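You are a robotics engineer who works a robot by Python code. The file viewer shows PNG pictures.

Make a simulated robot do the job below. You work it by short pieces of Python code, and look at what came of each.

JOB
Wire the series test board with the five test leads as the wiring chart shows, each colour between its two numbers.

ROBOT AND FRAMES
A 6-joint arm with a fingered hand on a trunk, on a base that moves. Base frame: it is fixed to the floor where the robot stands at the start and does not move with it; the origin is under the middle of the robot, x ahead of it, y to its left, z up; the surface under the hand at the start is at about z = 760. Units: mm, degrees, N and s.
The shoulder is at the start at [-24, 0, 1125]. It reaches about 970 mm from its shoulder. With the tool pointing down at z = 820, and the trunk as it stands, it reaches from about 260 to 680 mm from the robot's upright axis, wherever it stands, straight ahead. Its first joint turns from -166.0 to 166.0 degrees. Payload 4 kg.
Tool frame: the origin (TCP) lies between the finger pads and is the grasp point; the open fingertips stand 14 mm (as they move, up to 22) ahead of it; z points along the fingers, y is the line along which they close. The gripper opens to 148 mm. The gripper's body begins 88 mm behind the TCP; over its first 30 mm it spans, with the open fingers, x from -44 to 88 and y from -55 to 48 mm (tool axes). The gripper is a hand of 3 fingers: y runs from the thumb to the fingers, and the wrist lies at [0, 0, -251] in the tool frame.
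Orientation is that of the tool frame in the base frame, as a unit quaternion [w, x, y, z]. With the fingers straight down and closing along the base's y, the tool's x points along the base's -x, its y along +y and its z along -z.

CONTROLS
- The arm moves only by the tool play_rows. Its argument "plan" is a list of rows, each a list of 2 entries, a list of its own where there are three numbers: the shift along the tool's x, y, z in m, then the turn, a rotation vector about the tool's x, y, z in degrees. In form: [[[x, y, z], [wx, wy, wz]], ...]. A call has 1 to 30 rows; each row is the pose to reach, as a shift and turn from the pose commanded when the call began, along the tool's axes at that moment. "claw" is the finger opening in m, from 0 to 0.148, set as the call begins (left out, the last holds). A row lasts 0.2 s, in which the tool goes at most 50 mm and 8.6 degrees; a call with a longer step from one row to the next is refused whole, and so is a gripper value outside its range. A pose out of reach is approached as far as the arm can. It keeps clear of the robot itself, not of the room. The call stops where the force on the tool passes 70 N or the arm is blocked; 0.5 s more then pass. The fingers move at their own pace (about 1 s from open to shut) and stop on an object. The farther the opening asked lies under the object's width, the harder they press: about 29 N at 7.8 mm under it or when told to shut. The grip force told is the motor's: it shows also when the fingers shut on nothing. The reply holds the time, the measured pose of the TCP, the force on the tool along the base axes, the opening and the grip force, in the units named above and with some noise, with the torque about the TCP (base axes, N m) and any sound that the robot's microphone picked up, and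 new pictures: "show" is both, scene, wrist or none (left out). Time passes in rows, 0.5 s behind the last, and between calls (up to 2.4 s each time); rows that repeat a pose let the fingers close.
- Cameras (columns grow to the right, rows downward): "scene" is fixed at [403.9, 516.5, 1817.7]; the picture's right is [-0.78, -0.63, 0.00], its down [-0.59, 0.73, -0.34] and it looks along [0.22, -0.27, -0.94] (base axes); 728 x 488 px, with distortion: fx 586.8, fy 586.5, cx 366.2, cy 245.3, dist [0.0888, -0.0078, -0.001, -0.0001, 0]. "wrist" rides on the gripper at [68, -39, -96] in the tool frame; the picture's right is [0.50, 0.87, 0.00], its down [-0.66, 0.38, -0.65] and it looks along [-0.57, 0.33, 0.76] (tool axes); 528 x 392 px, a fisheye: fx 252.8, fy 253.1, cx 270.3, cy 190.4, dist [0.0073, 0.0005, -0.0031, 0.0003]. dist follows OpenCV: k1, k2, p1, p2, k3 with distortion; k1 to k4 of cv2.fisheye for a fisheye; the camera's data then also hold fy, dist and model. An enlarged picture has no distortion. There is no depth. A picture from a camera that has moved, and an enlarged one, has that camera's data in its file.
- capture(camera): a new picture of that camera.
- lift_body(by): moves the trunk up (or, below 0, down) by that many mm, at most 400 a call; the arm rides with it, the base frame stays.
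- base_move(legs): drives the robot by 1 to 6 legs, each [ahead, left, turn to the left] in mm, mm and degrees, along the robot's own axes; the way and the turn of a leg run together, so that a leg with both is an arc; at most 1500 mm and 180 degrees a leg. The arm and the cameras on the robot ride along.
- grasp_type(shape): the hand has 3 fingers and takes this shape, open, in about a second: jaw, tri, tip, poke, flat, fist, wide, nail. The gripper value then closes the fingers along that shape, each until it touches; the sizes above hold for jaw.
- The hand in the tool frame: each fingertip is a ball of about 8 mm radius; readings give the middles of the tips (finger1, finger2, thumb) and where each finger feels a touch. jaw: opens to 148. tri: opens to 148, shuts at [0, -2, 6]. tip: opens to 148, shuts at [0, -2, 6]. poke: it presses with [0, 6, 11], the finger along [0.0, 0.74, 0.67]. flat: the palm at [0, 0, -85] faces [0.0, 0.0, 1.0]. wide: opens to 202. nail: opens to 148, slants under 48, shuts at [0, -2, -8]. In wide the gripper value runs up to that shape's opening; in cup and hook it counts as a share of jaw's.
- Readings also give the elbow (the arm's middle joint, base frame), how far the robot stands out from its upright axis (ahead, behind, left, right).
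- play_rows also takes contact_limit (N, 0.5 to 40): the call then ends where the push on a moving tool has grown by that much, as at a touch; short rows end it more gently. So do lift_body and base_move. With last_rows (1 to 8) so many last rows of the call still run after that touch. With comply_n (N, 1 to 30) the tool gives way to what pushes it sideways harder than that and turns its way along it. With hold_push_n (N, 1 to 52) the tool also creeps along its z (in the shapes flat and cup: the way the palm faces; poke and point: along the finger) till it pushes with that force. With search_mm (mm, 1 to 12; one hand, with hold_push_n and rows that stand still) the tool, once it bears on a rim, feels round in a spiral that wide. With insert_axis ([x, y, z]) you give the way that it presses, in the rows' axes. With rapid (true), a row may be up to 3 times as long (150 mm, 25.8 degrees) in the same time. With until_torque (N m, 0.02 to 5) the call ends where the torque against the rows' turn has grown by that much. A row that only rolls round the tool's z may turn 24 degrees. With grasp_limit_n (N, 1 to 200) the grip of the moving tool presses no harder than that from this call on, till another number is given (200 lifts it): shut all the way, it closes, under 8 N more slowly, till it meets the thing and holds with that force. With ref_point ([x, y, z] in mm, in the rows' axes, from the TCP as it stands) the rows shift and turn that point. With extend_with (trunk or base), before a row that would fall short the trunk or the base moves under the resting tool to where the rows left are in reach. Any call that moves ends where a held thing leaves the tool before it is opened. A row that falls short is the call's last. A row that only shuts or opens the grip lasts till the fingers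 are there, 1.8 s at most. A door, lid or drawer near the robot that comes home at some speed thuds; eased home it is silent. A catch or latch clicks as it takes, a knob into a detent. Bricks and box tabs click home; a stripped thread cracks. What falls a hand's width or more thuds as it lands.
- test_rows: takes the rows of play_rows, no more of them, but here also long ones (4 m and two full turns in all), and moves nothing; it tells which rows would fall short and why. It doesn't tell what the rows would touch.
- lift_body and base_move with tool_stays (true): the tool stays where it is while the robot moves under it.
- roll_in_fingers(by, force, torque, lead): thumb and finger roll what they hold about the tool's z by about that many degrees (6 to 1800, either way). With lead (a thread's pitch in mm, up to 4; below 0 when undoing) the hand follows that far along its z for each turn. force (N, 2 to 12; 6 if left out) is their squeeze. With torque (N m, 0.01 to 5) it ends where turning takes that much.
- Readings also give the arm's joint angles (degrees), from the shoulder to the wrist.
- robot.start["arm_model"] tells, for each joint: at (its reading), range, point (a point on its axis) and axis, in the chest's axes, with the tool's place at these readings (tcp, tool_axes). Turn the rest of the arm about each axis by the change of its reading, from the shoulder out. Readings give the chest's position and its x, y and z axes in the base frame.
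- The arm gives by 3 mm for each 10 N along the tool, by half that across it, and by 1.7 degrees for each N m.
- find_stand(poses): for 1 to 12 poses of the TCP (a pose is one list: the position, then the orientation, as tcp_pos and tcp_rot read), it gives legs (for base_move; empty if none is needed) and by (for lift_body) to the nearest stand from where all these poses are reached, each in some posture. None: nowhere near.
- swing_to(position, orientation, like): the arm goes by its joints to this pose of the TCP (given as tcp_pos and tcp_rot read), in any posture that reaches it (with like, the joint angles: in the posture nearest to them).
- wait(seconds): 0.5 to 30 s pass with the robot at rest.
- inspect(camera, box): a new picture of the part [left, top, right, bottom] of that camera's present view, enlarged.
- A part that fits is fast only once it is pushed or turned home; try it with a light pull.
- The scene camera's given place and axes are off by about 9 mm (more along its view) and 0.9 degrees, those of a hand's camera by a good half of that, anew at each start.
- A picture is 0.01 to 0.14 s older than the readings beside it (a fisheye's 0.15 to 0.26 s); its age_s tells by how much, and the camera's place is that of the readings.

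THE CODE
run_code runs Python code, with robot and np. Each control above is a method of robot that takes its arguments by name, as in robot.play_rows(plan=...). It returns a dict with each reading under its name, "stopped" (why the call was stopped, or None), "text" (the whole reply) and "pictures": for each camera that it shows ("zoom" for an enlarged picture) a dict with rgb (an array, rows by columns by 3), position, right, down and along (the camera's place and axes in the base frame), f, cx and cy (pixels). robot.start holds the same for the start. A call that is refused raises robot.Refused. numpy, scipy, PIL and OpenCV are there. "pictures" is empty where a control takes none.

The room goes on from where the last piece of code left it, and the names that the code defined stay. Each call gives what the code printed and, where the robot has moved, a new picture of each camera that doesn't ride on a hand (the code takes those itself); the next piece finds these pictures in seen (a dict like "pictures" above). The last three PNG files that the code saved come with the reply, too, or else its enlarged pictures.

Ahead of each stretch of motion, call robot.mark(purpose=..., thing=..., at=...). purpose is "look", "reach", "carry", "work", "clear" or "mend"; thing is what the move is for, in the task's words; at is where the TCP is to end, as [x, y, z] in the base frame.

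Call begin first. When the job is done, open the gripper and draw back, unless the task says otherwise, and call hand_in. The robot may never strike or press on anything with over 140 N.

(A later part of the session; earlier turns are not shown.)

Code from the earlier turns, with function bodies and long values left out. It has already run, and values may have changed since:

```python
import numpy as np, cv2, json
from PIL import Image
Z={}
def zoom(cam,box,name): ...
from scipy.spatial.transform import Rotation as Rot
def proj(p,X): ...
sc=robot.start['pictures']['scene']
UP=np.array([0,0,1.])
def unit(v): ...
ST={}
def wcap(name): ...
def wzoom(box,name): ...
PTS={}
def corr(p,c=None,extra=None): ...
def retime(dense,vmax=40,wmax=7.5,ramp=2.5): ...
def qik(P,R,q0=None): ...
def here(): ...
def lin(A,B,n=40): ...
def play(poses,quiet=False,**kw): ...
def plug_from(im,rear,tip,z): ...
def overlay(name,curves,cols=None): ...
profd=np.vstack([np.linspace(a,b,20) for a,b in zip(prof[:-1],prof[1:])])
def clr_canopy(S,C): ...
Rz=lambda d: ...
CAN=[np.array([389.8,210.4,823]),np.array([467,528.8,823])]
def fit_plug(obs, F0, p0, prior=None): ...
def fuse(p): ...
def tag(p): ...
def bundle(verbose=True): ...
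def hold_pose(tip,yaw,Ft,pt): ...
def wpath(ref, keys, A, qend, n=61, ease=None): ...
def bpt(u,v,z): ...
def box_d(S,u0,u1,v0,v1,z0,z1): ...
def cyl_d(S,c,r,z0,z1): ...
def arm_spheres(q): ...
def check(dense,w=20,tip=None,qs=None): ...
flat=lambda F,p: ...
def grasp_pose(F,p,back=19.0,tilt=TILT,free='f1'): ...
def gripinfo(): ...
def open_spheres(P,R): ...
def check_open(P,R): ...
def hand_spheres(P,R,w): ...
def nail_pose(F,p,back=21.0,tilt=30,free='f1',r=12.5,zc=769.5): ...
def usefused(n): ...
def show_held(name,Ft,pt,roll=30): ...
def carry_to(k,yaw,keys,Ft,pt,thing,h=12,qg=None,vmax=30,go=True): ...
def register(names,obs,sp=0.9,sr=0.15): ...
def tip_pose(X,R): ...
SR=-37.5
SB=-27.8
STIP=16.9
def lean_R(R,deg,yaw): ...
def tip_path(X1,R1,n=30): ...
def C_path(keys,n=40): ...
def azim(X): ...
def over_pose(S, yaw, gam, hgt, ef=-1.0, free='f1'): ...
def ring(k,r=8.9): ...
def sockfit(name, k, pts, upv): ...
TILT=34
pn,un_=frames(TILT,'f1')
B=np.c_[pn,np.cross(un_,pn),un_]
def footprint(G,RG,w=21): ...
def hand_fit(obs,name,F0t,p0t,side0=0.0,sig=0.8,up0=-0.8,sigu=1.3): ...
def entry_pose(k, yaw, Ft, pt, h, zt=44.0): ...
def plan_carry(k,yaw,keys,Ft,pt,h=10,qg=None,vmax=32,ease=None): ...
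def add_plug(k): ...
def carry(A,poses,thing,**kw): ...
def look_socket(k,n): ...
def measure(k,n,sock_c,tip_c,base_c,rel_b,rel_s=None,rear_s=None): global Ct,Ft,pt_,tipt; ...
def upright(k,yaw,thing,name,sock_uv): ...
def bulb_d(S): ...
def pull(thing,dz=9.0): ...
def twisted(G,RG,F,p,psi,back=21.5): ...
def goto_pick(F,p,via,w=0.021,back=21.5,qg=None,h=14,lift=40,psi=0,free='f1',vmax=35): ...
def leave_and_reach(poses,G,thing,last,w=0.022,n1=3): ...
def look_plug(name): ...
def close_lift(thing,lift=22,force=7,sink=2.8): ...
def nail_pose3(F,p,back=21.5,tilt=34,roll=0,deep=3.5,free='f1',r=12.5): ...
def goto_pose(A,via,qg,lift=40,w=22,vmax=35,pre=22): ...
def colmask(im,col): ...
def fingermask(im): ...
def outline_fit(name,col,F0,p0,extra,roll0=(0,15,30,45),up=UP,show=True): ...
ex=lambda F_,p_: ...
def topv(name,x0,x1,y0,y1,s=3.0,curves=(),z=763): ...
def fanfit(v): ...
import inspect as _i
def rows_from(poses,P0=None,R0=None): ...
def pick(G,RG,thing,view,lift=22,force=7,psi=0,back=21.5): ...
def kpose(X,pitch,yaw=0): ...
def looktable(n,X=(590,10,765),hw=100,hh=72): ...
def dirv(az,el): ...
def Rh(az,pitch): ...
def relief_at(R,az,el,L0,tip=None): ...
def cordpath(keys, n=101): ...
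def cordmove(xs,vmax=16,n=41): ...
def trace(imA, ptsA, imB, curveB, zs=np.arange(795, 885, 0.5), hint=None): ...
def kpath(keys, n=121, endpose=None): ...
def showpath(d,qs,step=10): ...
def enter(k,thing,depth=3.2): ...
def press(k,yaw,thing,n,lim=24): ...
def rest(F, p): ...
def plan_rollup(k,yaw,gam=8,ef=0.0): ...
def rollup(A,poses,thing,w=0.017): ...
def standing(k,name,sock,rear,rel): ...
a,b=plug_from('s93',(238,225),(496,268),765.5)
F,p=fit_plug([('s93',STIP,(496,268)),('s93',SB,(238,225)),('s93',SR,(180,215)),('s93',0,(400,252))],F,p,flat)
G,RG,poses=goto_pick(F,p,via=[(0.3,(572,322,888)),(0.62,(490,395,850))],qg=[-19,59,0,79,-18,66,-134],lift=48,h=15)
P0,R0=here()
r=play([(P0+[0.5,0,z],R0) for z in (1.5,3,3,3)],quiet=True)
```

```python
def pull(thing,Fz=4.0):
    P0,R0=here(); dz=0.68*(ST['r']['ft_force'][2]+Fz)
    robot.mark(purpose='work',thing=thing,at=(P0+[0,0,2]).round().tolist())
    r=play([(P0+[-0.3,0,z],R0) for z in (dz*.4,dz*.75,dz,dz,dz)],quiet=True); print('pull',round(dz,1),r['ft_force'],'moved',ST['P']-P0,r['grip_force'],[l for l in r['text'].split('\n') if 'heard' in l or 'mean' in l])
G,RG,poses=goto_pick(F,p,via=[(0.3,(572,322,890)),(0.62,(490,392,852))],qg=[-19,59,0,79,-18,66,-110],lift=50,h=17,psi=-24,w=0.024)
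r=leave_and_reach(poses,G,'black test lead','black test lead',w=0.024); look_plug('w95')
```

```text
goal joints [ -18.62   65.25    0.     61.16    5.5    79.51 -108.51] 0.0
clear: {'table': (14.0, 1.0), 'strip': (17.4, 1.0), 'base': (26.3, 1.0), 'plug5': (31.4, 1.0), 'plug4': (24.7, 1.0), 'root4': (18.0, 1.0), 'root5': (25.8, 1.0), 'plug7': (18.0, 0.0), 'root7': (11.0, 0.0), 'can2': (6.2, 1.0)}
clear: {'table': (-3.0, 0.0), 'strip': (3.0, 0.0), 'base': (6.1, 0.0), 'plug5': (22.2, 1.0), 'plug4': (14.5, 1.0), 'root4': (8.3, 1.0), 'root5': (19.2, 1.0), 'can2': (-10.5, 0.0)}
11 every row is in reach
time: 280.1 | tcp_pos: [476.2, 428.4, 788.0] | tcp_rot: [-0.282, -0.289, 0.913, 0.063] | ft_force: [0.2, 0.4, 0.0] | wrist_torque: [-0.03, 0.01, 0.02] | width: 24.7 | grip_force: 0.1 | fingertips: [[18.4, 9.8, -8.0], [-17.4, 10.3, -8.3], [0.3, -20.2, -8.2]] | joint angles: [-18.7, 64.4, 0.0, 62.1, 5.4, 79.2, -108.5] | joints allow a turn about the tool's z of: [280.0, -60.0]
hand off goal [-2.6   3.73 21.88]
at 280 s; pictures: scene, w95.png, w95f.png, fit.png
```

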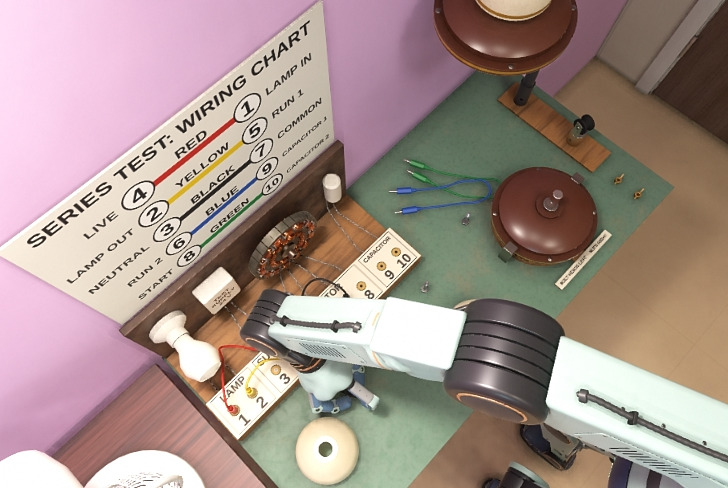

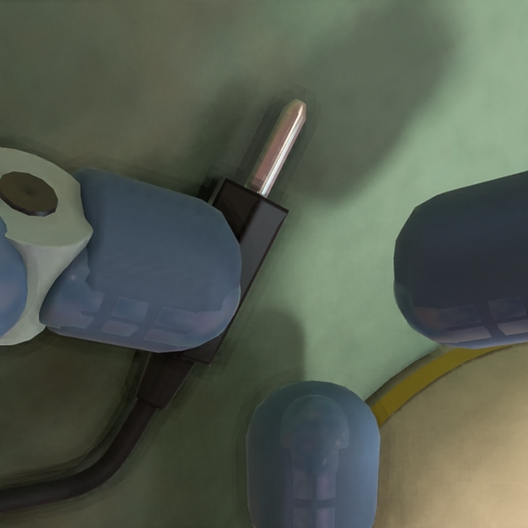

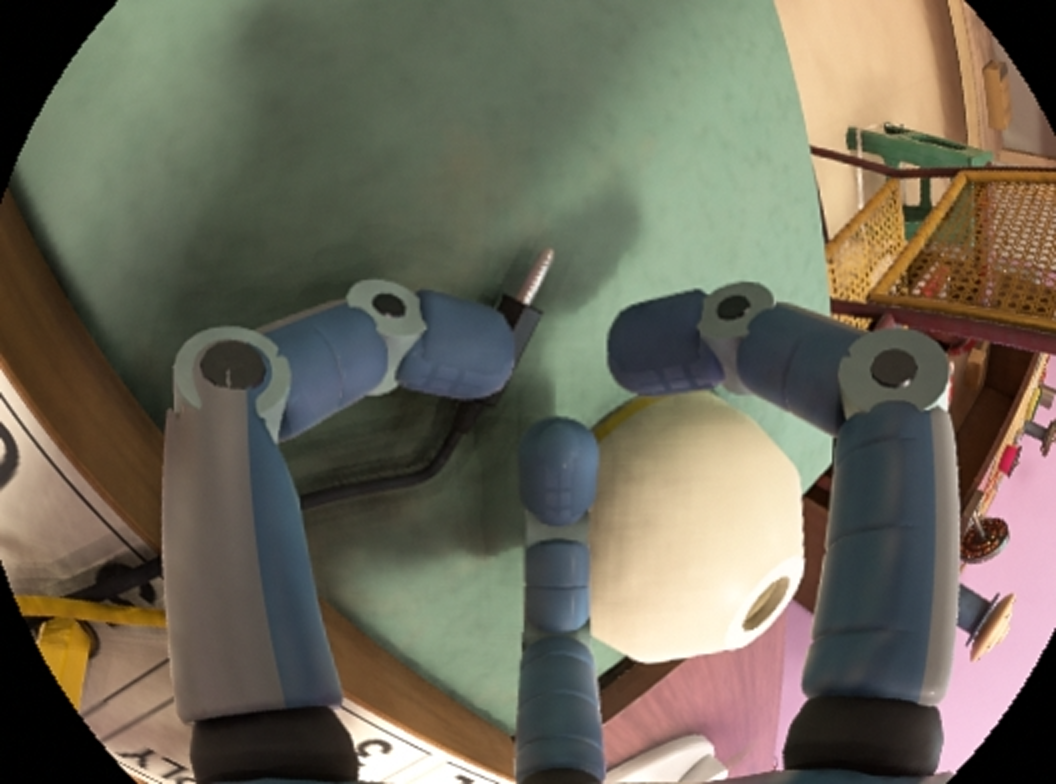

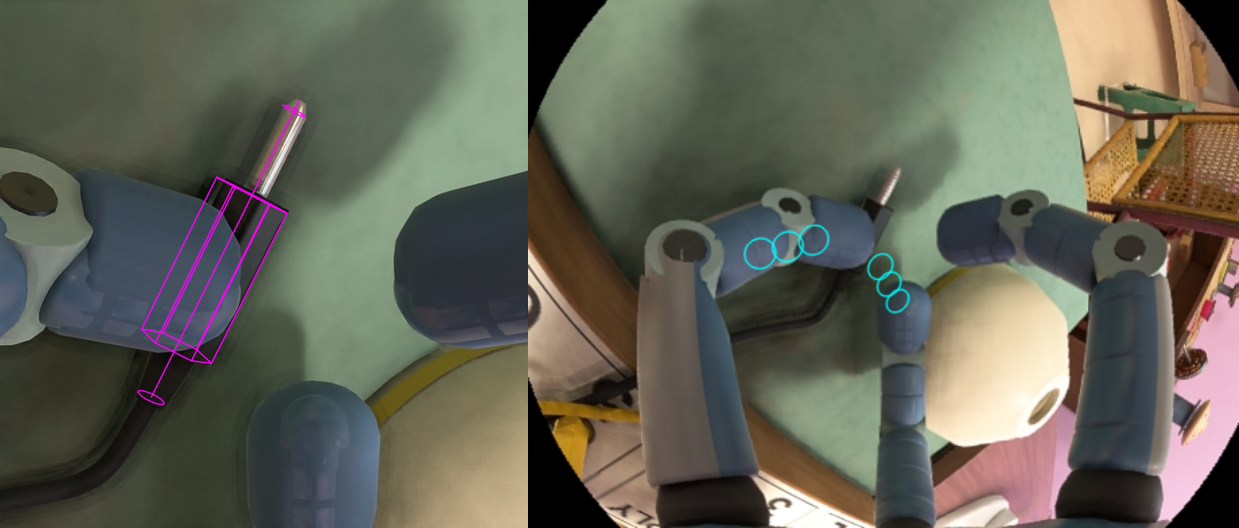

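```python
F,p=fit_plug([('w95',STIP,(299,100)),('w95',SR,(150,401)),('w95',None,(258,189)),('w95',0,(251,199))],F,p,flat); print(F,p); p=unit(np.r_[p[:2],0])
G,RG=nail_pose(F,p,21.5,TILT); Gl,Rl=twisted(G,RG,F,p,-24); p2=Rz(-24)@p; left=np.cross(UP,p2)
usefused('w95'); check([(Gl+[0,0,3.6],Rl),(Gl+left*11+[0,0,3.6],Rl)],24)
poses=[(Gl+[0,0,dz],Rl) for dz in (18,13,8.5,5.5)]+[(Gl+left*s+[0,0,dz],Rl) for s,dz in ((1,4.0),(3.5,3.6),(6.5,3.6),(9,3.6),(11,3.6))]
robot.mark(purpose='reach',thing='black test lead',at=poses[-1][0].round().tolist())
r=play(poses,contact_limit=3); gripinfo(); G,RG=Gl,Rl; look_plug('w96')
```

```text
res [ 0.2  1.2  0.5 -0.4  0.8  0.4 -0.4  0.   0. ] sd [0.26 0.31 0.46] [0.73 0.56]
[468.12 420.21 765.69] [-0.87 -0.49 -0.  ]
clear: {'table': (0.6, 0.0), 'strip': (11.3, 1.0), 'base': (18.0, 1.0), 'stator': (32.4, 1.0), 'plug5': (17.8, 1.0), 'plug4': (16.2, 0.0), 'root4': (10.3, 0.0), 'root5': (14.4, 1.0), 'can2': (3.5, 0.0)}
time: 282.2 | tcp_pos: [480.4, 420.0, 769.1] | tcp_rot: [-0.286, -0.289, 0.912, 0.063] | ft_force: [0.1, -0.3, -0.5] | wrist_torque: [0.0, -0.02, 0.02] | width: 24.8 | grip_force: 0.0 | fingertips: [[18.4, 9.8, -8.0], [-17.4, 10.3, -8.3], [0.3, -20.2, -8.2]] | joint angles: [-17.7, 67.2, 0.0, 59.5, 5.1, 79.3, -109.4] | joints allow a turn about the tool's z of: [280.0, -60.0]
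tips [[12.8, 0.7, 18.3], [-12.9, -17.6, 1.3], [-12.7, 17.6, 1.3]] touch []
hand off goal [ 2.31 -9.21  2.31]
at 282 s; pictures: scene, w96.png, w96f.png, fit.png
```

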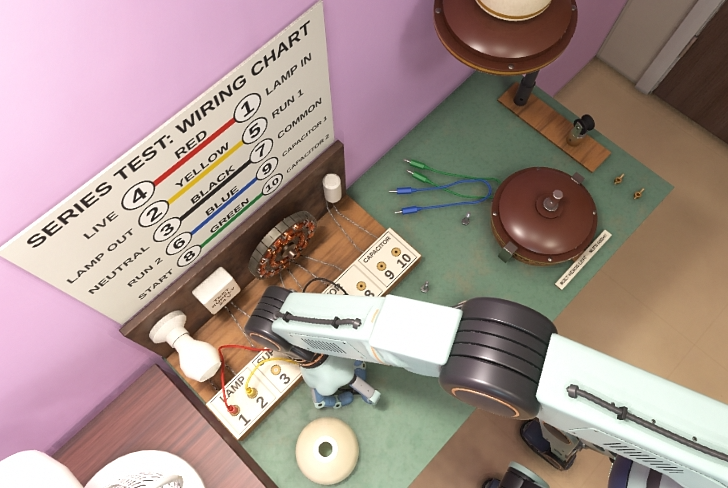

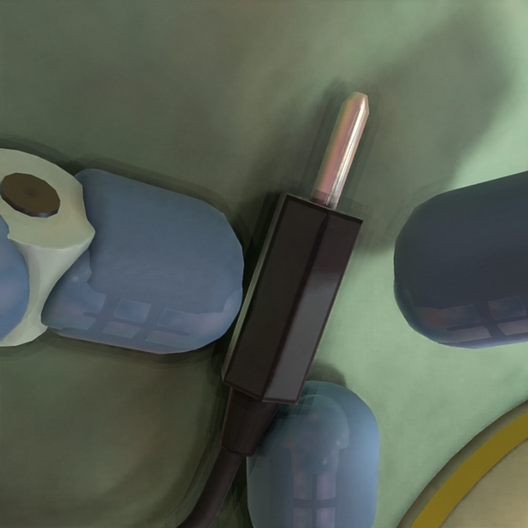

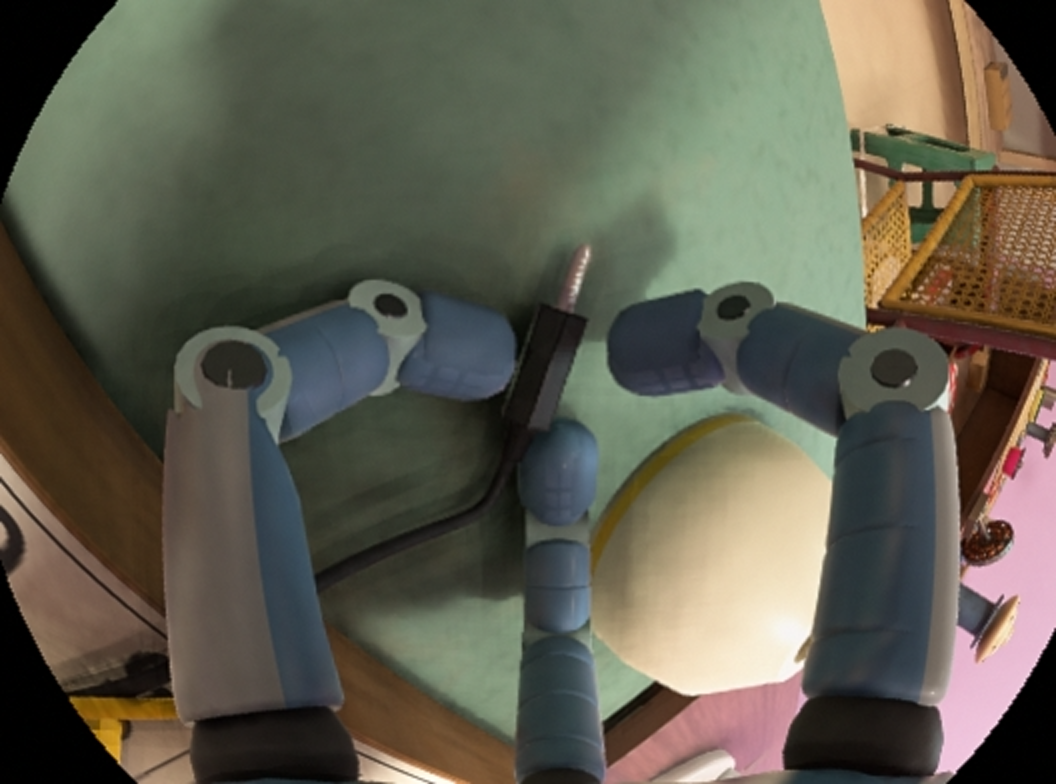

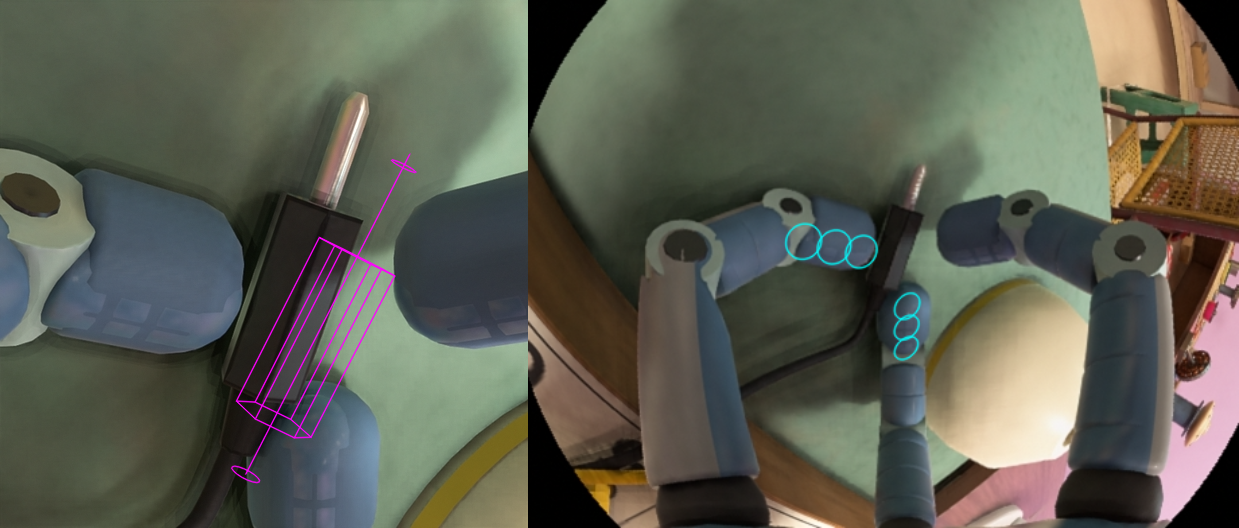

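```python
F,p=fit_plug([('w96',STIP,(360,93)),('w96',SR,(236,449)),('w96',None,(324,204)),('w96',0,(322,207)),('w96',SB,(258,392))],F,p,flat); print(F,p,np.degrees(np.arctan2(p[1],p[0]))%360); p=unit(np.r_[p[:2],0])
G,RG=nail_pose(F,p,21.5,TILT); print(G)
for sh in (0,8,16):
  for psi in (0,-5,-10):
    Gt,Rt=twisted(G+p*sh,RG,F+p*sh,p,psi); print(sh,psi,end=' '); check([(Gt+[0,0,1.5],Rt)]*2,19)
S_=hand_spheres(G,RG,19); dd=[clr_canopy(s[None],CAN[1]) for s in S_]; print(S_[np.argmin(dd)].round(0), profd[::max(1,len(profd)//12)].round(0).tolist())
u=proj(corr(sc),np.array([480,480,790.]))[0]; zoom('scene',[int(u[0]-60),int(u[1]-50),int(u[0]+60),int(u[1]+40)],'s96')
```

```text
res [ 0.6  0.6  0.6 -0.6  0.6 -0.5  1.4  0.  -1.4  0.2 -1. ] sd [0.23 0.32 0.43] [0.66 0.56]
[469.87 410.05 765.96] [-0.79 -0.61 -0.01] 217.87654130615596
[479.22 417.32 766.36]
0 0 clear: {'table': (-0.8, 0.0), 'strip': (1.7, 0.0), 'base': (4.5, 0.0), 'plug4': (26.8, 0.0), 'root4': (25.0, 0.0), 'can2': (-11.0, 0.0)}
0 -5 clear: {'table': (-0.8, 0.0), 'strip': (2.1, 0.0), 'base': (5.6, 0.0), 'plug4': (23.5, 0.0), 'root4': (20.4, 0.0), 'can2': (-11.3, 0.0)}
0 -10 clear: {'table': (-0.8, 0.0), 'strip': (3.0, 0.0), 'base': (7.1, 0.0), 'plug4': (20.6, 0.0), 'root4': (16.5, 0.0), 'can2': (-10.4, 0.0)}
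8 0 clear: {'table': (-0.8, 0.0), 'strip': (7.5, 0.0), 'base': (9.8, 0.0), 'plug4': (31.7, 0.0), 'root4': (28.8, 0.0), 'can2': (-10.5, 0.0)}
8 -5 clear: {'table': (-0.8, 0.0), 'strip': (7.9, 0.0), 'base': (10.9, 0.0), 'plug4': (28.5, 0.0), 'root4': (24.5, 0.0), 'can2': (-10.9, 0.0)}
8 -10 clear: {'table': (-0.8, 0.0), 'strip': (8.8, 0.0), 'base': (12.5, 0.0), 'plug4': (25.9, 0.0), 'root4': (20.9, 0.0), 'can2': (-9.4, 0.0)}
16 0 clear: {'table': (-0.8, 0.0), 'strip': (13.2, 0.0), 'base': (15.3, 0.0), 'root4': (33.3, 0.0), 'can2': (-10.1, 0.0)}
16 -5 clear: {'table': (-0.8, 0.0), 'strip': (13.7, 0.0), 'base': (16.5, 0.0), 'plug4': (34.0, 0.0), 'root4': (29.2, 0.0), 'can2': (-9.1, 0.0)}
16 -10 clear: {'table': (-0.8, 0.0), 'strip': (14.6, 0.0), 'base': (18.0, 0.0), 'plug4': (31.7, 0.0), 'root4': (25.9, 0.0), 'can2': (-7.2, 0.0)}
[483. 479. 779.  11.] [[52.0, 760.0], [52.0, 766.0], [53.0, 773.0], [52.0, 778.0], [51.0, 784.0], [50.0, 790.0], [47.0, 796.0], [43.0, 802.0], [38.0, 808.0], [29.0, 816.0], [22.0, 823.0], [13.0, 823.0], [3.0, 823.0]]
at 282 s; pictures: s96.png
```

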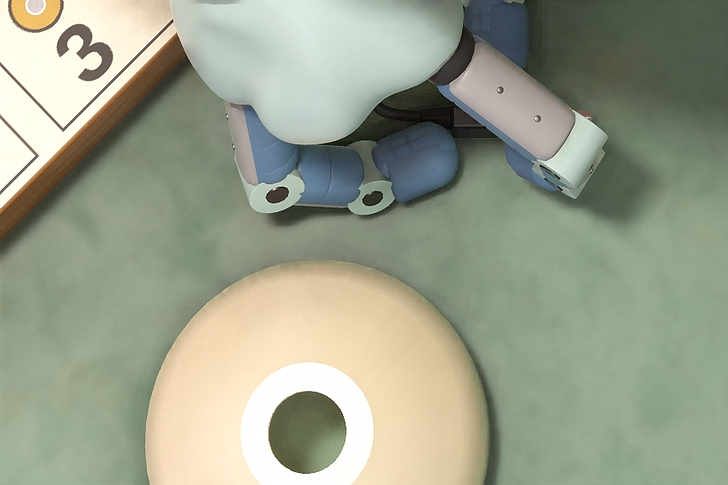

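```python
def clr_canopy(S,C):
    rz=np.c_[np.linalg.norm(S[:,:2]-C[:2],axis=1),S[:,2]]
    d=np.linalg.norm(rz[:,None]-profd[None],axis=2).min(1)
    inside=(rz[:,1]<823)&(rz[:,0]<np.interp(rz[:,1],[760,784,790,796,802,808,816,823],[52,51,50,47,43,38,29,22]))
    return (np.where(inside,-d,d)-S[:,3]).min()
usefused('w96'); dv=np.array([-9,-20,0.])
for psi in (-22,-25,-28):
    G_,R_=nail_pose(F,p,19,TILT); D0=twisted(G_,R_,F,p,psi,19); print(psi,(D0[0]-ST['P']).round(1),end=' '); check([(D0[0]+[0,0,3],D0[1])]*2,24)
check([(G+dv+[0,0,1.5],RG)]*2,22)
```

```text
-22 [-4.  -1.5 -2.3] clear: {'table': (-0.0, 0.0), 'strip': (8.5, 0.0), 'base': (13.9, 0.0), 'plug5': (27.7, 0.0), 'plug4': (19.1, 0.0), 'root4': (13.0, 0.0), 'root5': (25.6, 0.0), 'can2': (-0.6, 0.0)}
-25 [-4.2 -1.  -2.3] clear: {'table': (-0.0, 0.0), 'strip': (10.0, 0.0), 'base': (15.7, 0.0), 'plug5': (25.5, 0.0), 'plug4': (18.7, 0.0), 'root4': (12.6, 0.0), 'root5': (23.2, 0.0), 'can2': (2.4, 0.0)}
-28 [-4.3 -0.5 -2.3] clear: {'table': (-0.0, 0.0), 'strip': (11.5, 0.0), 'base': (17.6, 0.0), 'plug5': (23.5, 0.0), 'plug4': (18.7, 0.0), 'root4': (12.5, 0.0), 'root5': (20.9, 0.0), 'can2': (5.3, 0.0)}
clear: {'table': (-1.3, 0.0), 'strip': (8.2, 0.0), 'base': (10.3, 0.0), 'plug4': (33.6, 0.0), 'root4': (28.9, 0.0), 'can2': (-0.3, 0.0)}
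at 282 s; pictures: none, as the robot has not moved
```

```python
dv=np.array([-9,-26,0.]); G_,R_=nail_pose(F,p,19,TILT); D0=twisted(G_,R_,F,p,-25,19); D0=(D0[0]+[0,0,2.6],D0[1])
robot.mark(purpose='reach',thing='black test lead',at=D0[0].round().tolist())
r=play(retime(lin(here(),D0),vmax=3,wmax=3.5,ramp=1),contact_limit=3,quiet=True); print(r['stopped'],r['ft_force'])
r=play([here()]*2,claw=0.012,grasp_limit_n=5,quiet=True); print(r['width'],r['grip_force'],r['ft_force']); gripinfo()
P0,R0=here(); robot.mark(purpose='work',thing='black test lead',at=(P0+dv).round().tolist())
r=play([(P0+dv*t+[0,0,1.0*min(1,3*t)],Rz(10*t)@R0) for t in (0.08,0.25,0.5,0.75,0.92,1)],contact_limit=4); gripinfo()
look_plug('w97')
```

```text
None [-0.9, -0.5, -0.9]
14.1 5.0 [-0.5, -0.6, -0.2]
tips [[3.0, -0.0, 14.3], [-10.3, -12.9, 5.1], [-11.4, 12.8, 3.2]] touch [None, [-8.7, -5.2, 0.3], [-8.5, 6.3, -2.1]]
time: 286.3 | tcp_pos: [467.0, 392.2, 769.6] | tcp_rot: [-0.291, -0.424, 0.857, 0.019] | ft_force: [0.0, -0.5, 0.1] | wrist_torque: [-0.02, 0.0, 0.0] | width: 12.3 | grip_force: 1.2 | fingertips: [[10.7, 5.9, -8.4], [-12.8, 6.8, -8.2], [0.0, -15.2, -7.7]] | touch: [-, [-10.0, -0.4, -4.8], [-4.0, -9.8, -3.0]] | joint angles: [-19.5, 64.4, 0.0, 66.2, -4.0, 76.3, -120.4] | joints allow a turn about the tool's z of: [290.0, -50.0]
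tips [[5.4, 0.2, 13.8], [-11.0, -12.3, 2.5], [-10.6, 13.2, 2.1]] touch [None, [-10.0, -4.7, -1.0], [-8.6, 6.5, -2.2]]
hand off goal [-12.31 -24.25   3.39]
at 286 s; pictures: scene, w97.png, w97f.png, fit.png
```

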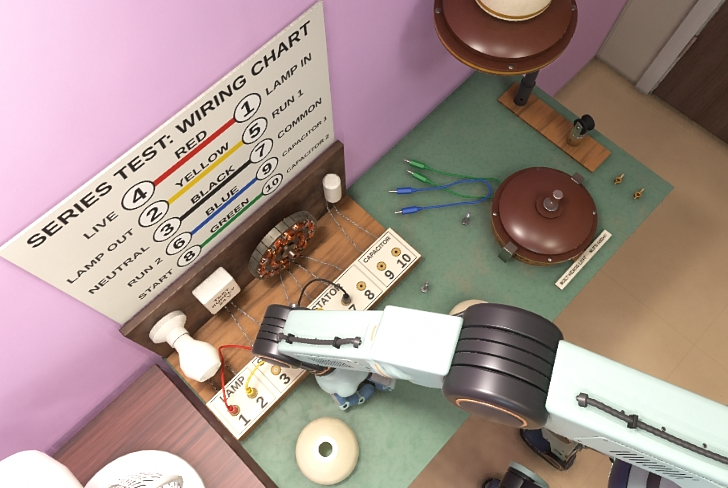

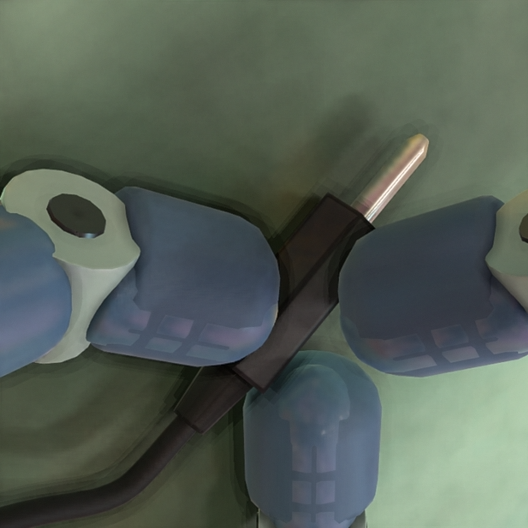

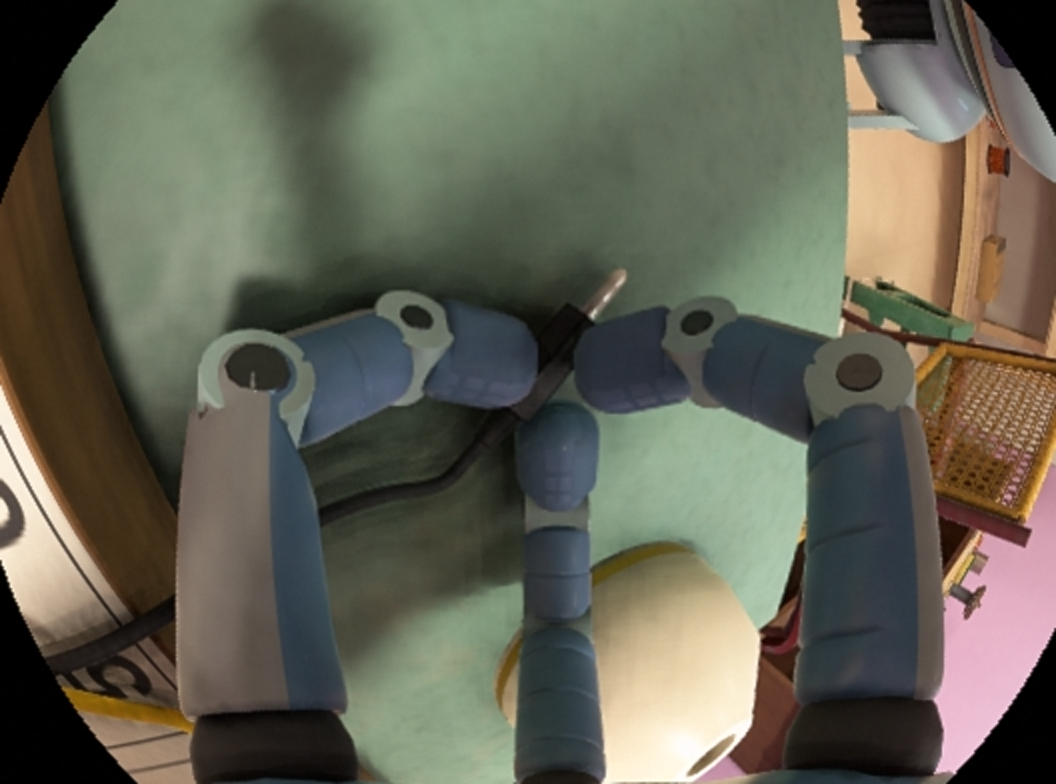

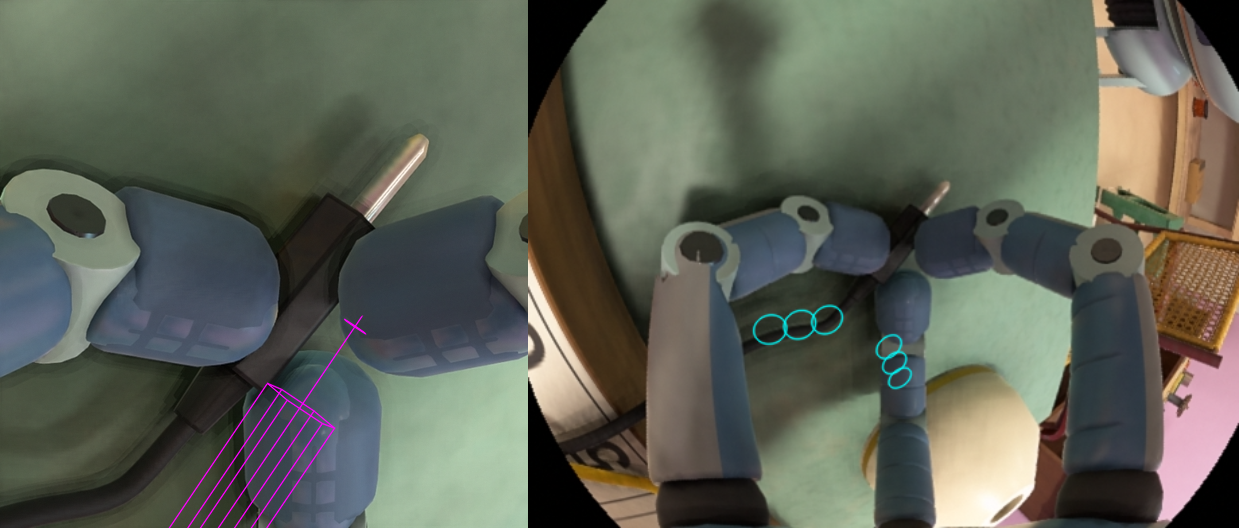

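```python
Ft,pt_=hand_fit([('w97',STIP,(425,136)),('w97',SR,(190,420)),('w97',None,(362,212))],'w97',B@[13,0,0],pn)
Fw=Z['w97']['P']+Z['w97']['R']@Ft; pw=Z['w97']['R']@pt_; print(Fw,pw)
F2,p2=fit_plug([('w97',STIP,(425,136)),('w97',SR,(190,420)),('w97',None,(362,212))],Fw,pw,flat); print(F2,p2,(Z['w97']['R'].T@(F2-Z['w97']['P']))@B,(Z['w97']['R'].T@p2)@B)
G,RG=nail_pose(F2,unit(np.r_[p2[:2],0]),21.5,TILT); print(G-Z['w97']['P'])
```

```text
res [-0.1  0.2  0.4  0.  -0.2  0.  -0.4 -0.3] sd [0.48 0.38 0.71] [1.47 2.08]
face [14.21  3.95 -3.28] dir [ 0.99  0.12 -0.04] angle to z 53.9
[455.33 383.94 766.46] [-0.87 -0.49 -0.04]
res [-0.4  0.4  0.3 -0.4  0.  -0.   0. ] sd [0.33 0.32 0.44] [0.75 0.57]
[455.21 384.4  765.7 ] [-0.86 -0.52  0.  ] [14.14  3.48 -4.04] [0.99 0.15 0.  ]
[-1.57 -2.53 -3.39]
at 286 s; pictures: none, as the robot has not moved
```

```python
usefused('w97'); robot.mark(purpose='reach',thing='black test lead',at=G.round().tolist())
close_lift('black test lead',22,7,sink=4.4); wzoom([225,110,345,240],'w98'); wcap('w98f')
```

```text
closed [2.06 3.26 1.04] [-1.1, -0.2, 1.8] 12.9 3.2
tips [[6.1, -0.8, 14.7], [-9.9, -12.0, 4.2], [-10.6, 13.2, 2.1]] touch [[5.2, 4.2, 6.4], [-8.0, -5.4, -1.8], [-8.7, 5.8, -1.0]]
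grip [0.9, -0.3, 2.8] 11.7 7.1
tips [[1.2, -0.4, 14.3], [-9.9, -12.0, 4.2], [-10.6, 13.2, 2.1]] touch [[0.9, 2.5, 5.8], [-8.0, -6.1, -2.6], [-8.3, 6.3, -2.6]]
time: 289.2 | tcp_pos: [465.5, 392.5, 787.8] | tcp_rot: [-0.29, -0.425, 0.857, 0.019] | ft_force: [-0.9, 0.3, 0.4] | wrist_torque: [0.0, 0.01, -0.05] | width: 11.3 | grip_force: 7.0 | fingertips: [[8.8, 5.1, -10.2], [-11.1, 7.4, -9.0], [0.0, -15.2, -7.7]] | touch: [[5.5, -1.3, -3.4], [-8.2, 0.1, -2.5], [-4.3, -9.1, -2.3]] | joint angles: [-19.6, 62.0, 0.0, 67.9, -4.0, 76.9, -120.4] | joints allow a turn about the tool's z of: [290.0, -50.0]
tips [[2.7, -0.0, 14.1], [-9.9, -12.0, 4.2], [-10.6, 13.2, 2.1]] touch [[1.5, 3.9, 5.1], [-7.2, -4.2, -1.9], [-8.1, 5.7, -2.7]]
at 289 s; pictures: scene, w98.png, w98f.png
```

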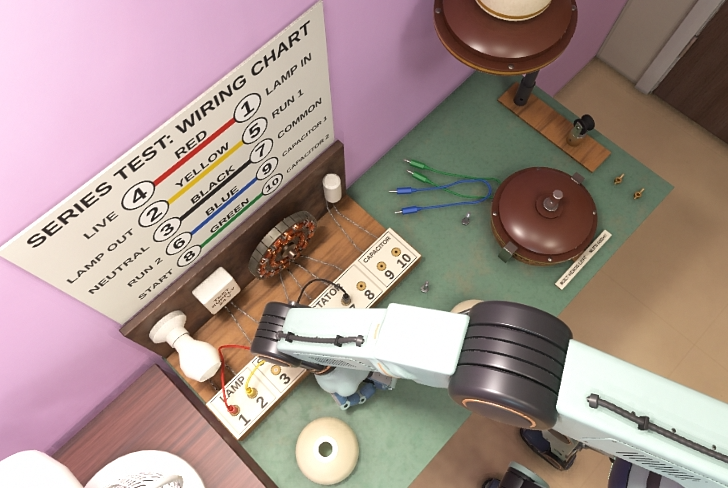

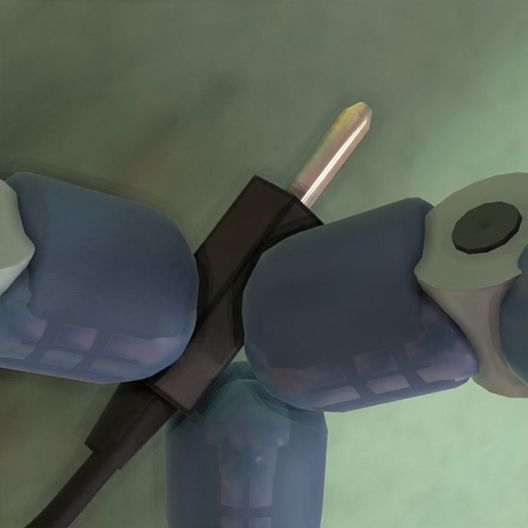

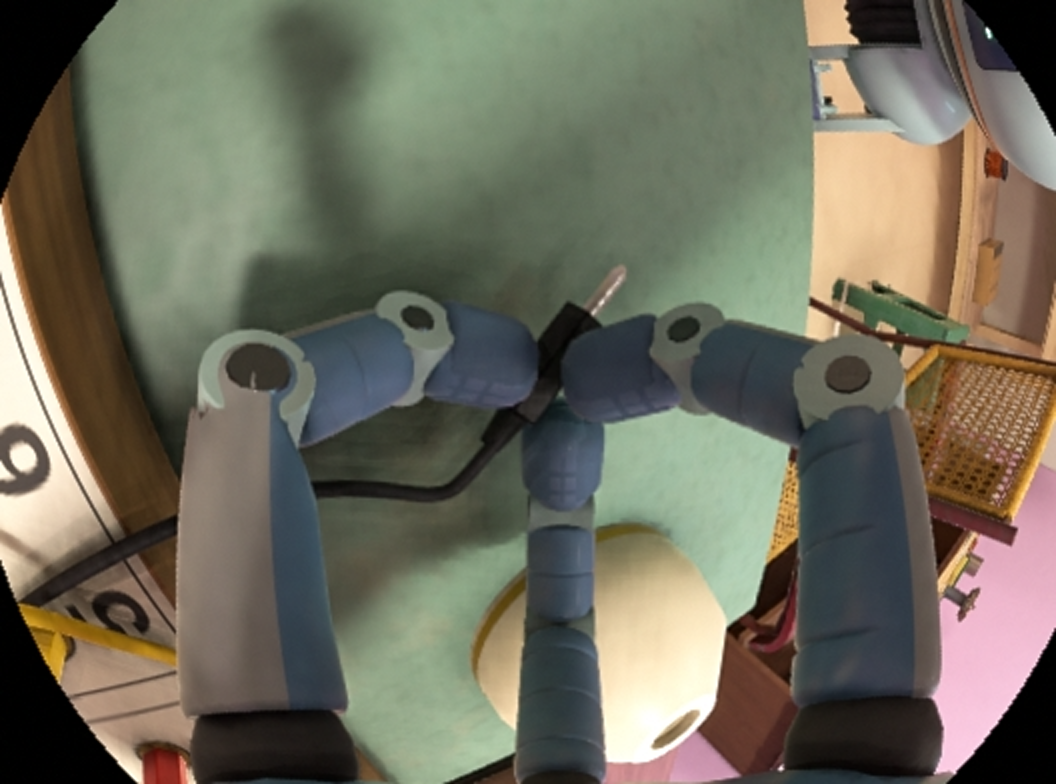

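```python
Ft,pt_=hand_fit([('w98',STIP,(365,104)),('w98',SR,(102,457)),('w98',None,(300,192))],'w98',B@[13,0,0],pn); tipt=Ft+pt_*17; relt=Ft+pt_*SR
A=entry_pose(3,26,Ft,pt_,22); qe,e=qik(*A,[-20,45,0,105,0,-22,-115]); print(A[0],qe)
q0=ST['q'][4:]
keys=[(0,q0,ST['P']),(0.15,(-4,68,-121),(458,355,822)),(0.32,(-3,48,-120),(470,325,905)),(0.5,(-2,28,-118),(530,345,1000)),(0.68,(-2,12,-116),(598,425,1000)),(0.86,(-2,-10,-115),(622,486,925)),(1,qe[4:],A[0])]
d,qs=kpath(keys,n=101,endpose=A); showpath(d,qs,10); check(d,6,tip=tipt,qs=qs)
print([round(np.linalg.norm(P_+R_@relt-PTS['S7']-[0,0,38])) for P_,R_ in d[::10]])
DP=d; poses=retime(DP[:61],vmax=24,wmax=6,ramp=2.5); print(len(poses),robot.test_rows(plan=rows_from(retime(DP,vmax=25,wmax=7)[:30]))['text'].split('\n')[0])
robot.mark(purpose='carry',thing='black test lead',at=A[0].round().tolist())
r=play(poses); gripinfo(); looktable(99,(610,390,830),75,55)
```

```text
res [-0.   0.4  0.3 -0.2 -0.   0.1 -0.5 -0.2] sd [0.44 0.34 0.63] [1.51 2.09]
face [13.9   4.71 -2.18] dir [ 0.98  0.17 -0.05] angle to z 53.8
[612.85 486.68 853.21] [ -21.21   43.32    0.    106.19   -4.17  -20.45 -109.21]
0 [466. 392. 788.] [ -20.   62.    0.   68.   -4.   77. -120.] pin az -147.0 g [ 0.  0. -1.]
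10 [459. 366. 807.] [ -17.   56.    0.   77.   -4.   72. -121.] pin az -149.0 g [ 0.05  0.   -1.  ]
20 [459. 344. 842.] [ -15.   47.    0.   87.   -4.   63. -121.] pin az -152.0 g [ 0.17 -0.   -0.99]
30 [468. 326. 895.] [ -12.   33.    0.  100.   -3.   50. -120.] pin az -154.0 g [ 0.39 -0.01 -0.92]
40 [491. 330. 957.] [ -12.   22.    0.  108.   -2.   39. -119.] pin az -154.0 g [ 0.62 -0.   -0.79]
50 [ 530.  345. 1000.] [ -12.   16.    0.  110.   -2.   28. -118.] pin az -153.0 g [ 0.79  0.01 -0.62]
60 [ 572.  386. 1000.] [ -15.   20.    0.  108.   -2.   19. -117.] pin az -149.0 g [ 0.87  0.03 -0.5 ]
70 [602. 433. 998.] [ -18.   23.    0.  106.   -2.   10. -116.] pin az -144.0 g [ 0.93  0.06 -0.38]
80 [618. 475. 957.] [ -21.   30.    0.  105.   -2.   -3. -115.] pin az -137.0 g [ 0.96  0.08 -0.27]
90 [621. 486. 906.] [ -21.   37.    0.  106.   -2.  -14. -114.] pin az -137.0 g [ 0.97  0.1  -0.22]
100 [613. 487. 853.] [ -21.   43.    0.  106.   -4.  -20. -109.] pin az -154.0 g [ 0.96  0.15 -0.22]
clear: {'table': (20.9, 0.0), 'strip': (19.9, 1.0), 'base': (30.3, 0.0), 'plug2': (31.6, 1.0), 'plug4': (23.4, 1.0), 'root2': (21.2, 1.0), 'root4': (14.1, 1.0), 'root5': (34.0, 0.0), 'can2': (19.9, 0.0)}
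[146, 131, 118, 125, 159, 189, 196, 218, 216, 196, 176]
16 every row is in reach
time: 292.8 | tcp_pos: [572.6, 388.1, 999.6] | tcp_rot: [0.223, -0.356, 0.907, -0.016] | ft_force: [-0.2, -0.2, -1.0] | wrist_torque: [-0.01, 0.0, 0.01] | width: 11.3 | grip_force: 7.4 | fingertips: [[8.8, 5.1, -10.2], [-11.1, 7.4, -9.0], [0.2, -13.2, -8.0]] | touch: [[5.8, -1.1, -1.8], [-7.8, 0.3, -2.4], [-4.0, -9.4, -3.5]] | joint angles: [-15.5, 20.1, 0.0, 107.0, -2.7, 19.7, -115.8] | joints allow a turn about the tool's z of: [290.0, -50.0]
tips [[2.7, -0.0, 14.1], [-9.9, -12.0, 4.2], [-9.8, 11.5, 3.0]] touch [[2.7, 3.9, 4.0], [-6.8, -4.2, -1.7], [-8.7, 6.1, -1.7]]
at 293 s; pictures: scene, w99f.png, s99.png
```

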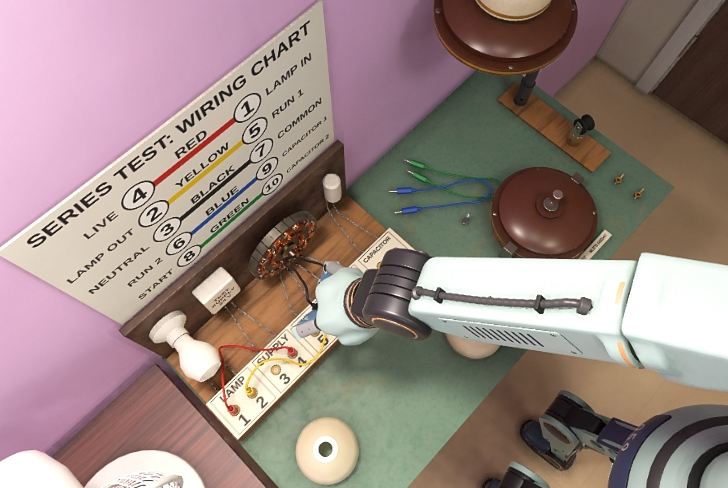

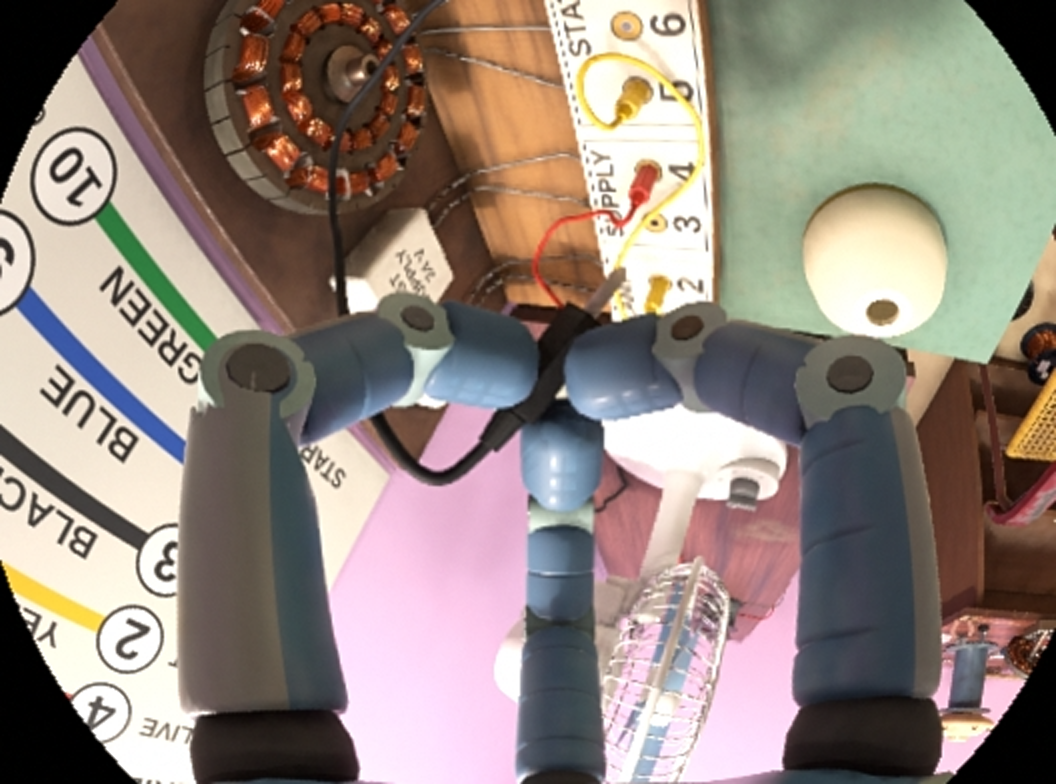

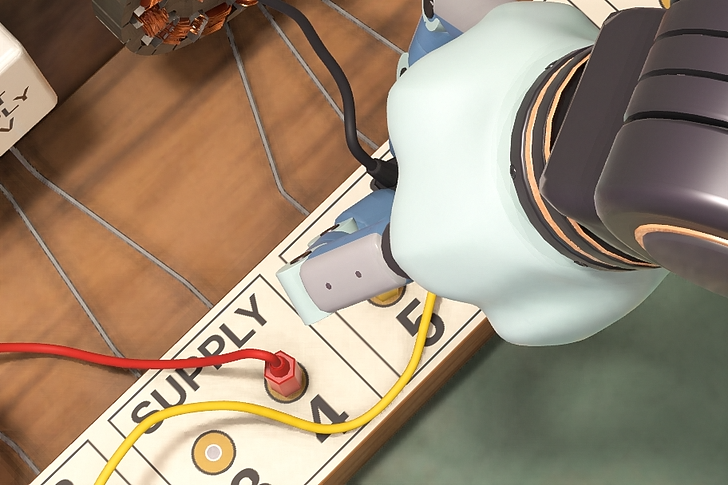

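```python
def safe_rows(d,qs,vmax=25,wmax=7,ramp=2.5):
    # choose a timing in which no row lands on the stretched wrist
    best=None; Ps=np.array([x[0] for x in d]); Rs=Rot.from_matrix([x[1] for x in d])
    for f_ in np.linspace(0.85,1.15,13):
        for rp in (ramp,ramp*0.8,ramp*1.2):
            ps=retime(d,vmax=min(vmax*f_,46),wmax=min(wmax*f_,8.3),ramp=rp)
            m=min(abs(qs[np.argmin(np.linalg.norm(Ps-P,axis=1)+3*np.degrees((Rs.inv()*Rot.from_matrix(R)).magnitude()))][5]) for P,R in ps[:-1])
            sc_=min(m,3.0)-0.3*abs(f_-1)-(5 if len(ps)>30 else 0)
            if best is None or sc_>best[0]: best=(sc_,m,ps)
    t=robot.test_rows(plan=rows_from(best[2][:30]))['text'].split('\n')[0]; print(len(best[2]),'rows, least |q6|',round(best[1],1),t); return best[2]
keys=[(0.6,ST['q'][4:],ST['P']),(0.7,(-3,10,-115),(602,433,992)),(0.86,(-3,-11,-113),(622,486,920)),(1,qe[4:],A[0])]
d,qs=kpath(keys,n=161,endpose=A); check(d[::3],6,tip=tipt,qs=qs[::3]); poses=safe_rows(d,qs,24,6,2.5)
r=carry(A,poses,'black test lead'); wcap('w100f'); look_socket(3,100)
```

```text
clear: {'strip': (21.1, 1.0), 'plug2': (32.5, 1.0), 'plug4': (24.0, 1.0), 'root2': (22.0, 1.0), 'root4': (15.0, 1.0)}
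12 rows, least |q6| 2.4 every row is in reach
time: 295.5 | tcp_pos: [614.2, 485.1, 851.4] | tcp_rot: [0.375, -0.347, 0.859, 0.027] | ft_force: [-0.1, 0.6, -0.8] | wrist_torque: [0.0, -0.01, 0.04] | width: 11.3 | grip_force: 6.9 | fingertips: [[6.6, 4.0, -12.7], [-11.1, 7.4, -9.0], [-1.3, -13.4, -8.6]] | touch: [-, [-8.8, 0.7, -4.4], [-3.6, -8.7, -3.2]] | joint angles: [-21.0, 43.4, 0.0, 106.3, -4.9, -20.7, -109.0] | joints allow a turn about the tool's z of: [280.0, -60.0]
tips [[-0.7, -0.2, 14.8], [-9.9, -12.0, 4.2], [-11.3, 11.0, 2.8]] touch [None, [-8.5, -5.0, -0.4], [-8.0, 5.7, -1.5]]
off [ 1.35 -1.58 -1.81]
w100b socket predicted at [444. -13.]
w100c socket predicted at [349.  90.]
at 296 s; pictures: scene, w100b.png, w100c.png, s100.png
```

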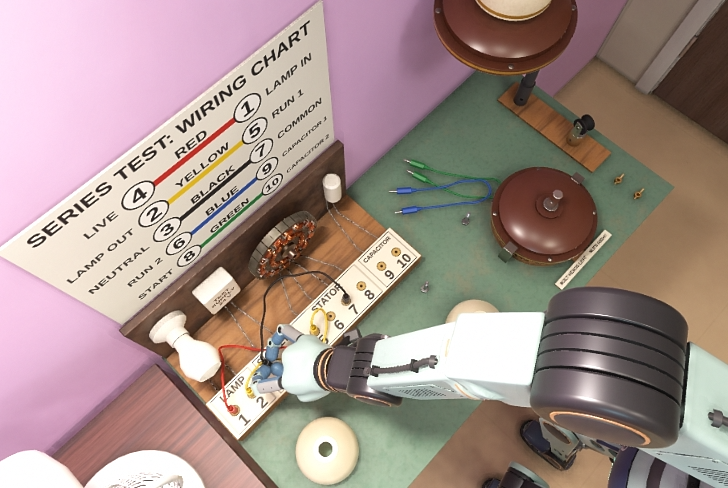

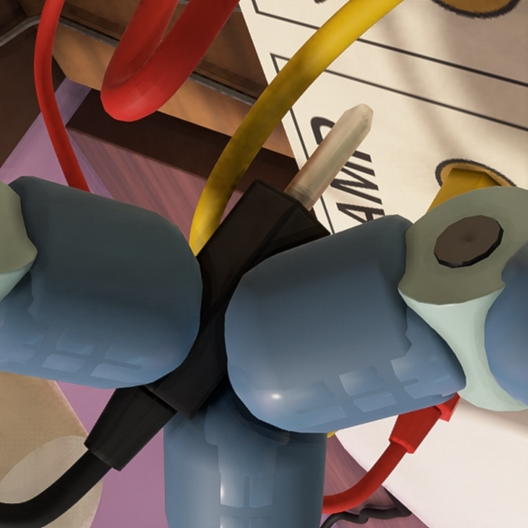

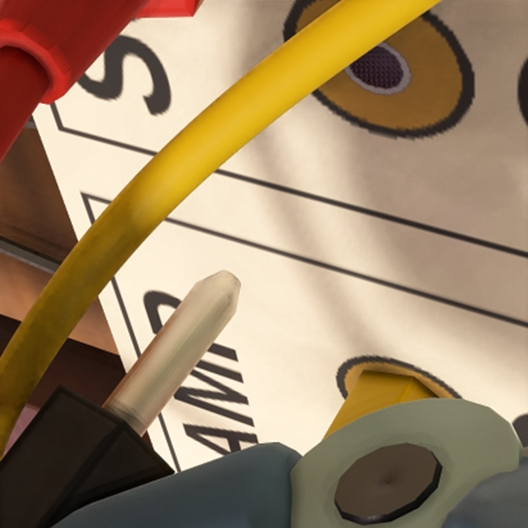

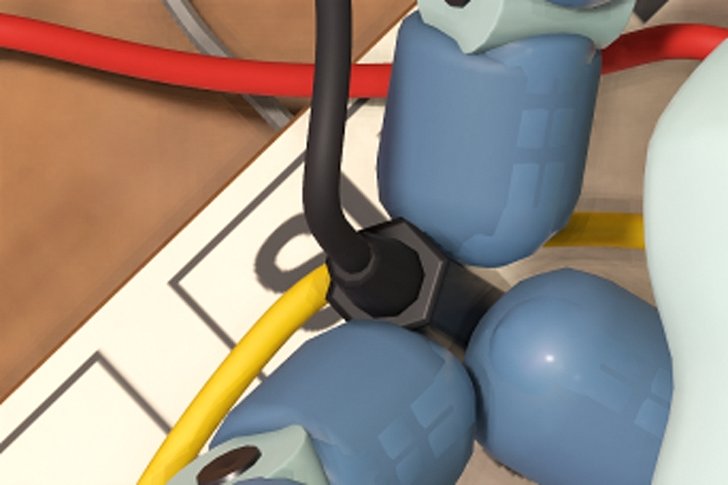

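```python
measure(3,100,(378,67),(229,273),(127,418),(102,457),(356,262),(388,276))
S=PTS['S3']; R0=ST['R']; X0=ST['P']+R0@tipt; h0=X0[2]-S[2]
poses=[(S+[0,0,z]-R0@tipt,R0) for z in list(np.arange(h0-3,6,-4.0))+[4.5]]
robot.mark(purpose='carry',thing='black test lead',at=poses[-1][0].round().tolist())
r=play(poses,contact_limit=2.5); gripinfo(); look_socket(3,101)
```

```text
reg [ 1.7   0.82  2.06  0.02 -0.04  0.  ] [-0.32  0.24]
res [ 0.5  0.   0.1  4.1  1.8  0.2 -2.8 -1.7 -0.9 -0.1  0.  -0. ] sd [0.28 0.41 0.31] [0.73 0.48]
face [14.29  4.49 -1.66] dir [ 0.98  0.16 -0.1 ] angle to z 51.1
tip-S [ 1.93  0.41 22.46] dir [-0.11 -0.05 -0.99]
time: 297.0 | tcp_pos: [611.8, 484.7, 834.3] | tcp_rot: [0.375, -0.347, 0.859, 0.027] | ft_force: [0.2, -0.3, 0.3] | wrist_torque: [-0.03, 0.01, 0.0] | width: 11.0 | grip_force: 6.8 | fingertips: [[6.0, 2.7, -13.1], [-11.1, 7.4, -9.0], [-1.3, -13.4, -8.6]] | touch: [[1.6, -0.9, -6.7], [-9.4, 1.4, -3.2], [-3.8, -9.2, -3.1]] | joint angles: [-20.9, 45.6, 0.0, 105.8, -4.8, -22.4, -109.2] | joints allow a turn about the tool's z of: [280.0, -60.0]
tips [[-1.9, 0.7, 14.5], [-9.9, -12.0, 4.2], [-11.3, 11.0, 2.8]] touch [[-3.0, 1.6, 6.1], [-8.0, -5.9, -1.5], [-8.3, 6.1, -1.8]]
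w101b socket predicted at [373.  92.]
w101c socket predicted at [241. 254.]
at 297 s; pictures: scene, w101b.png, w101c.png, s101.png
```

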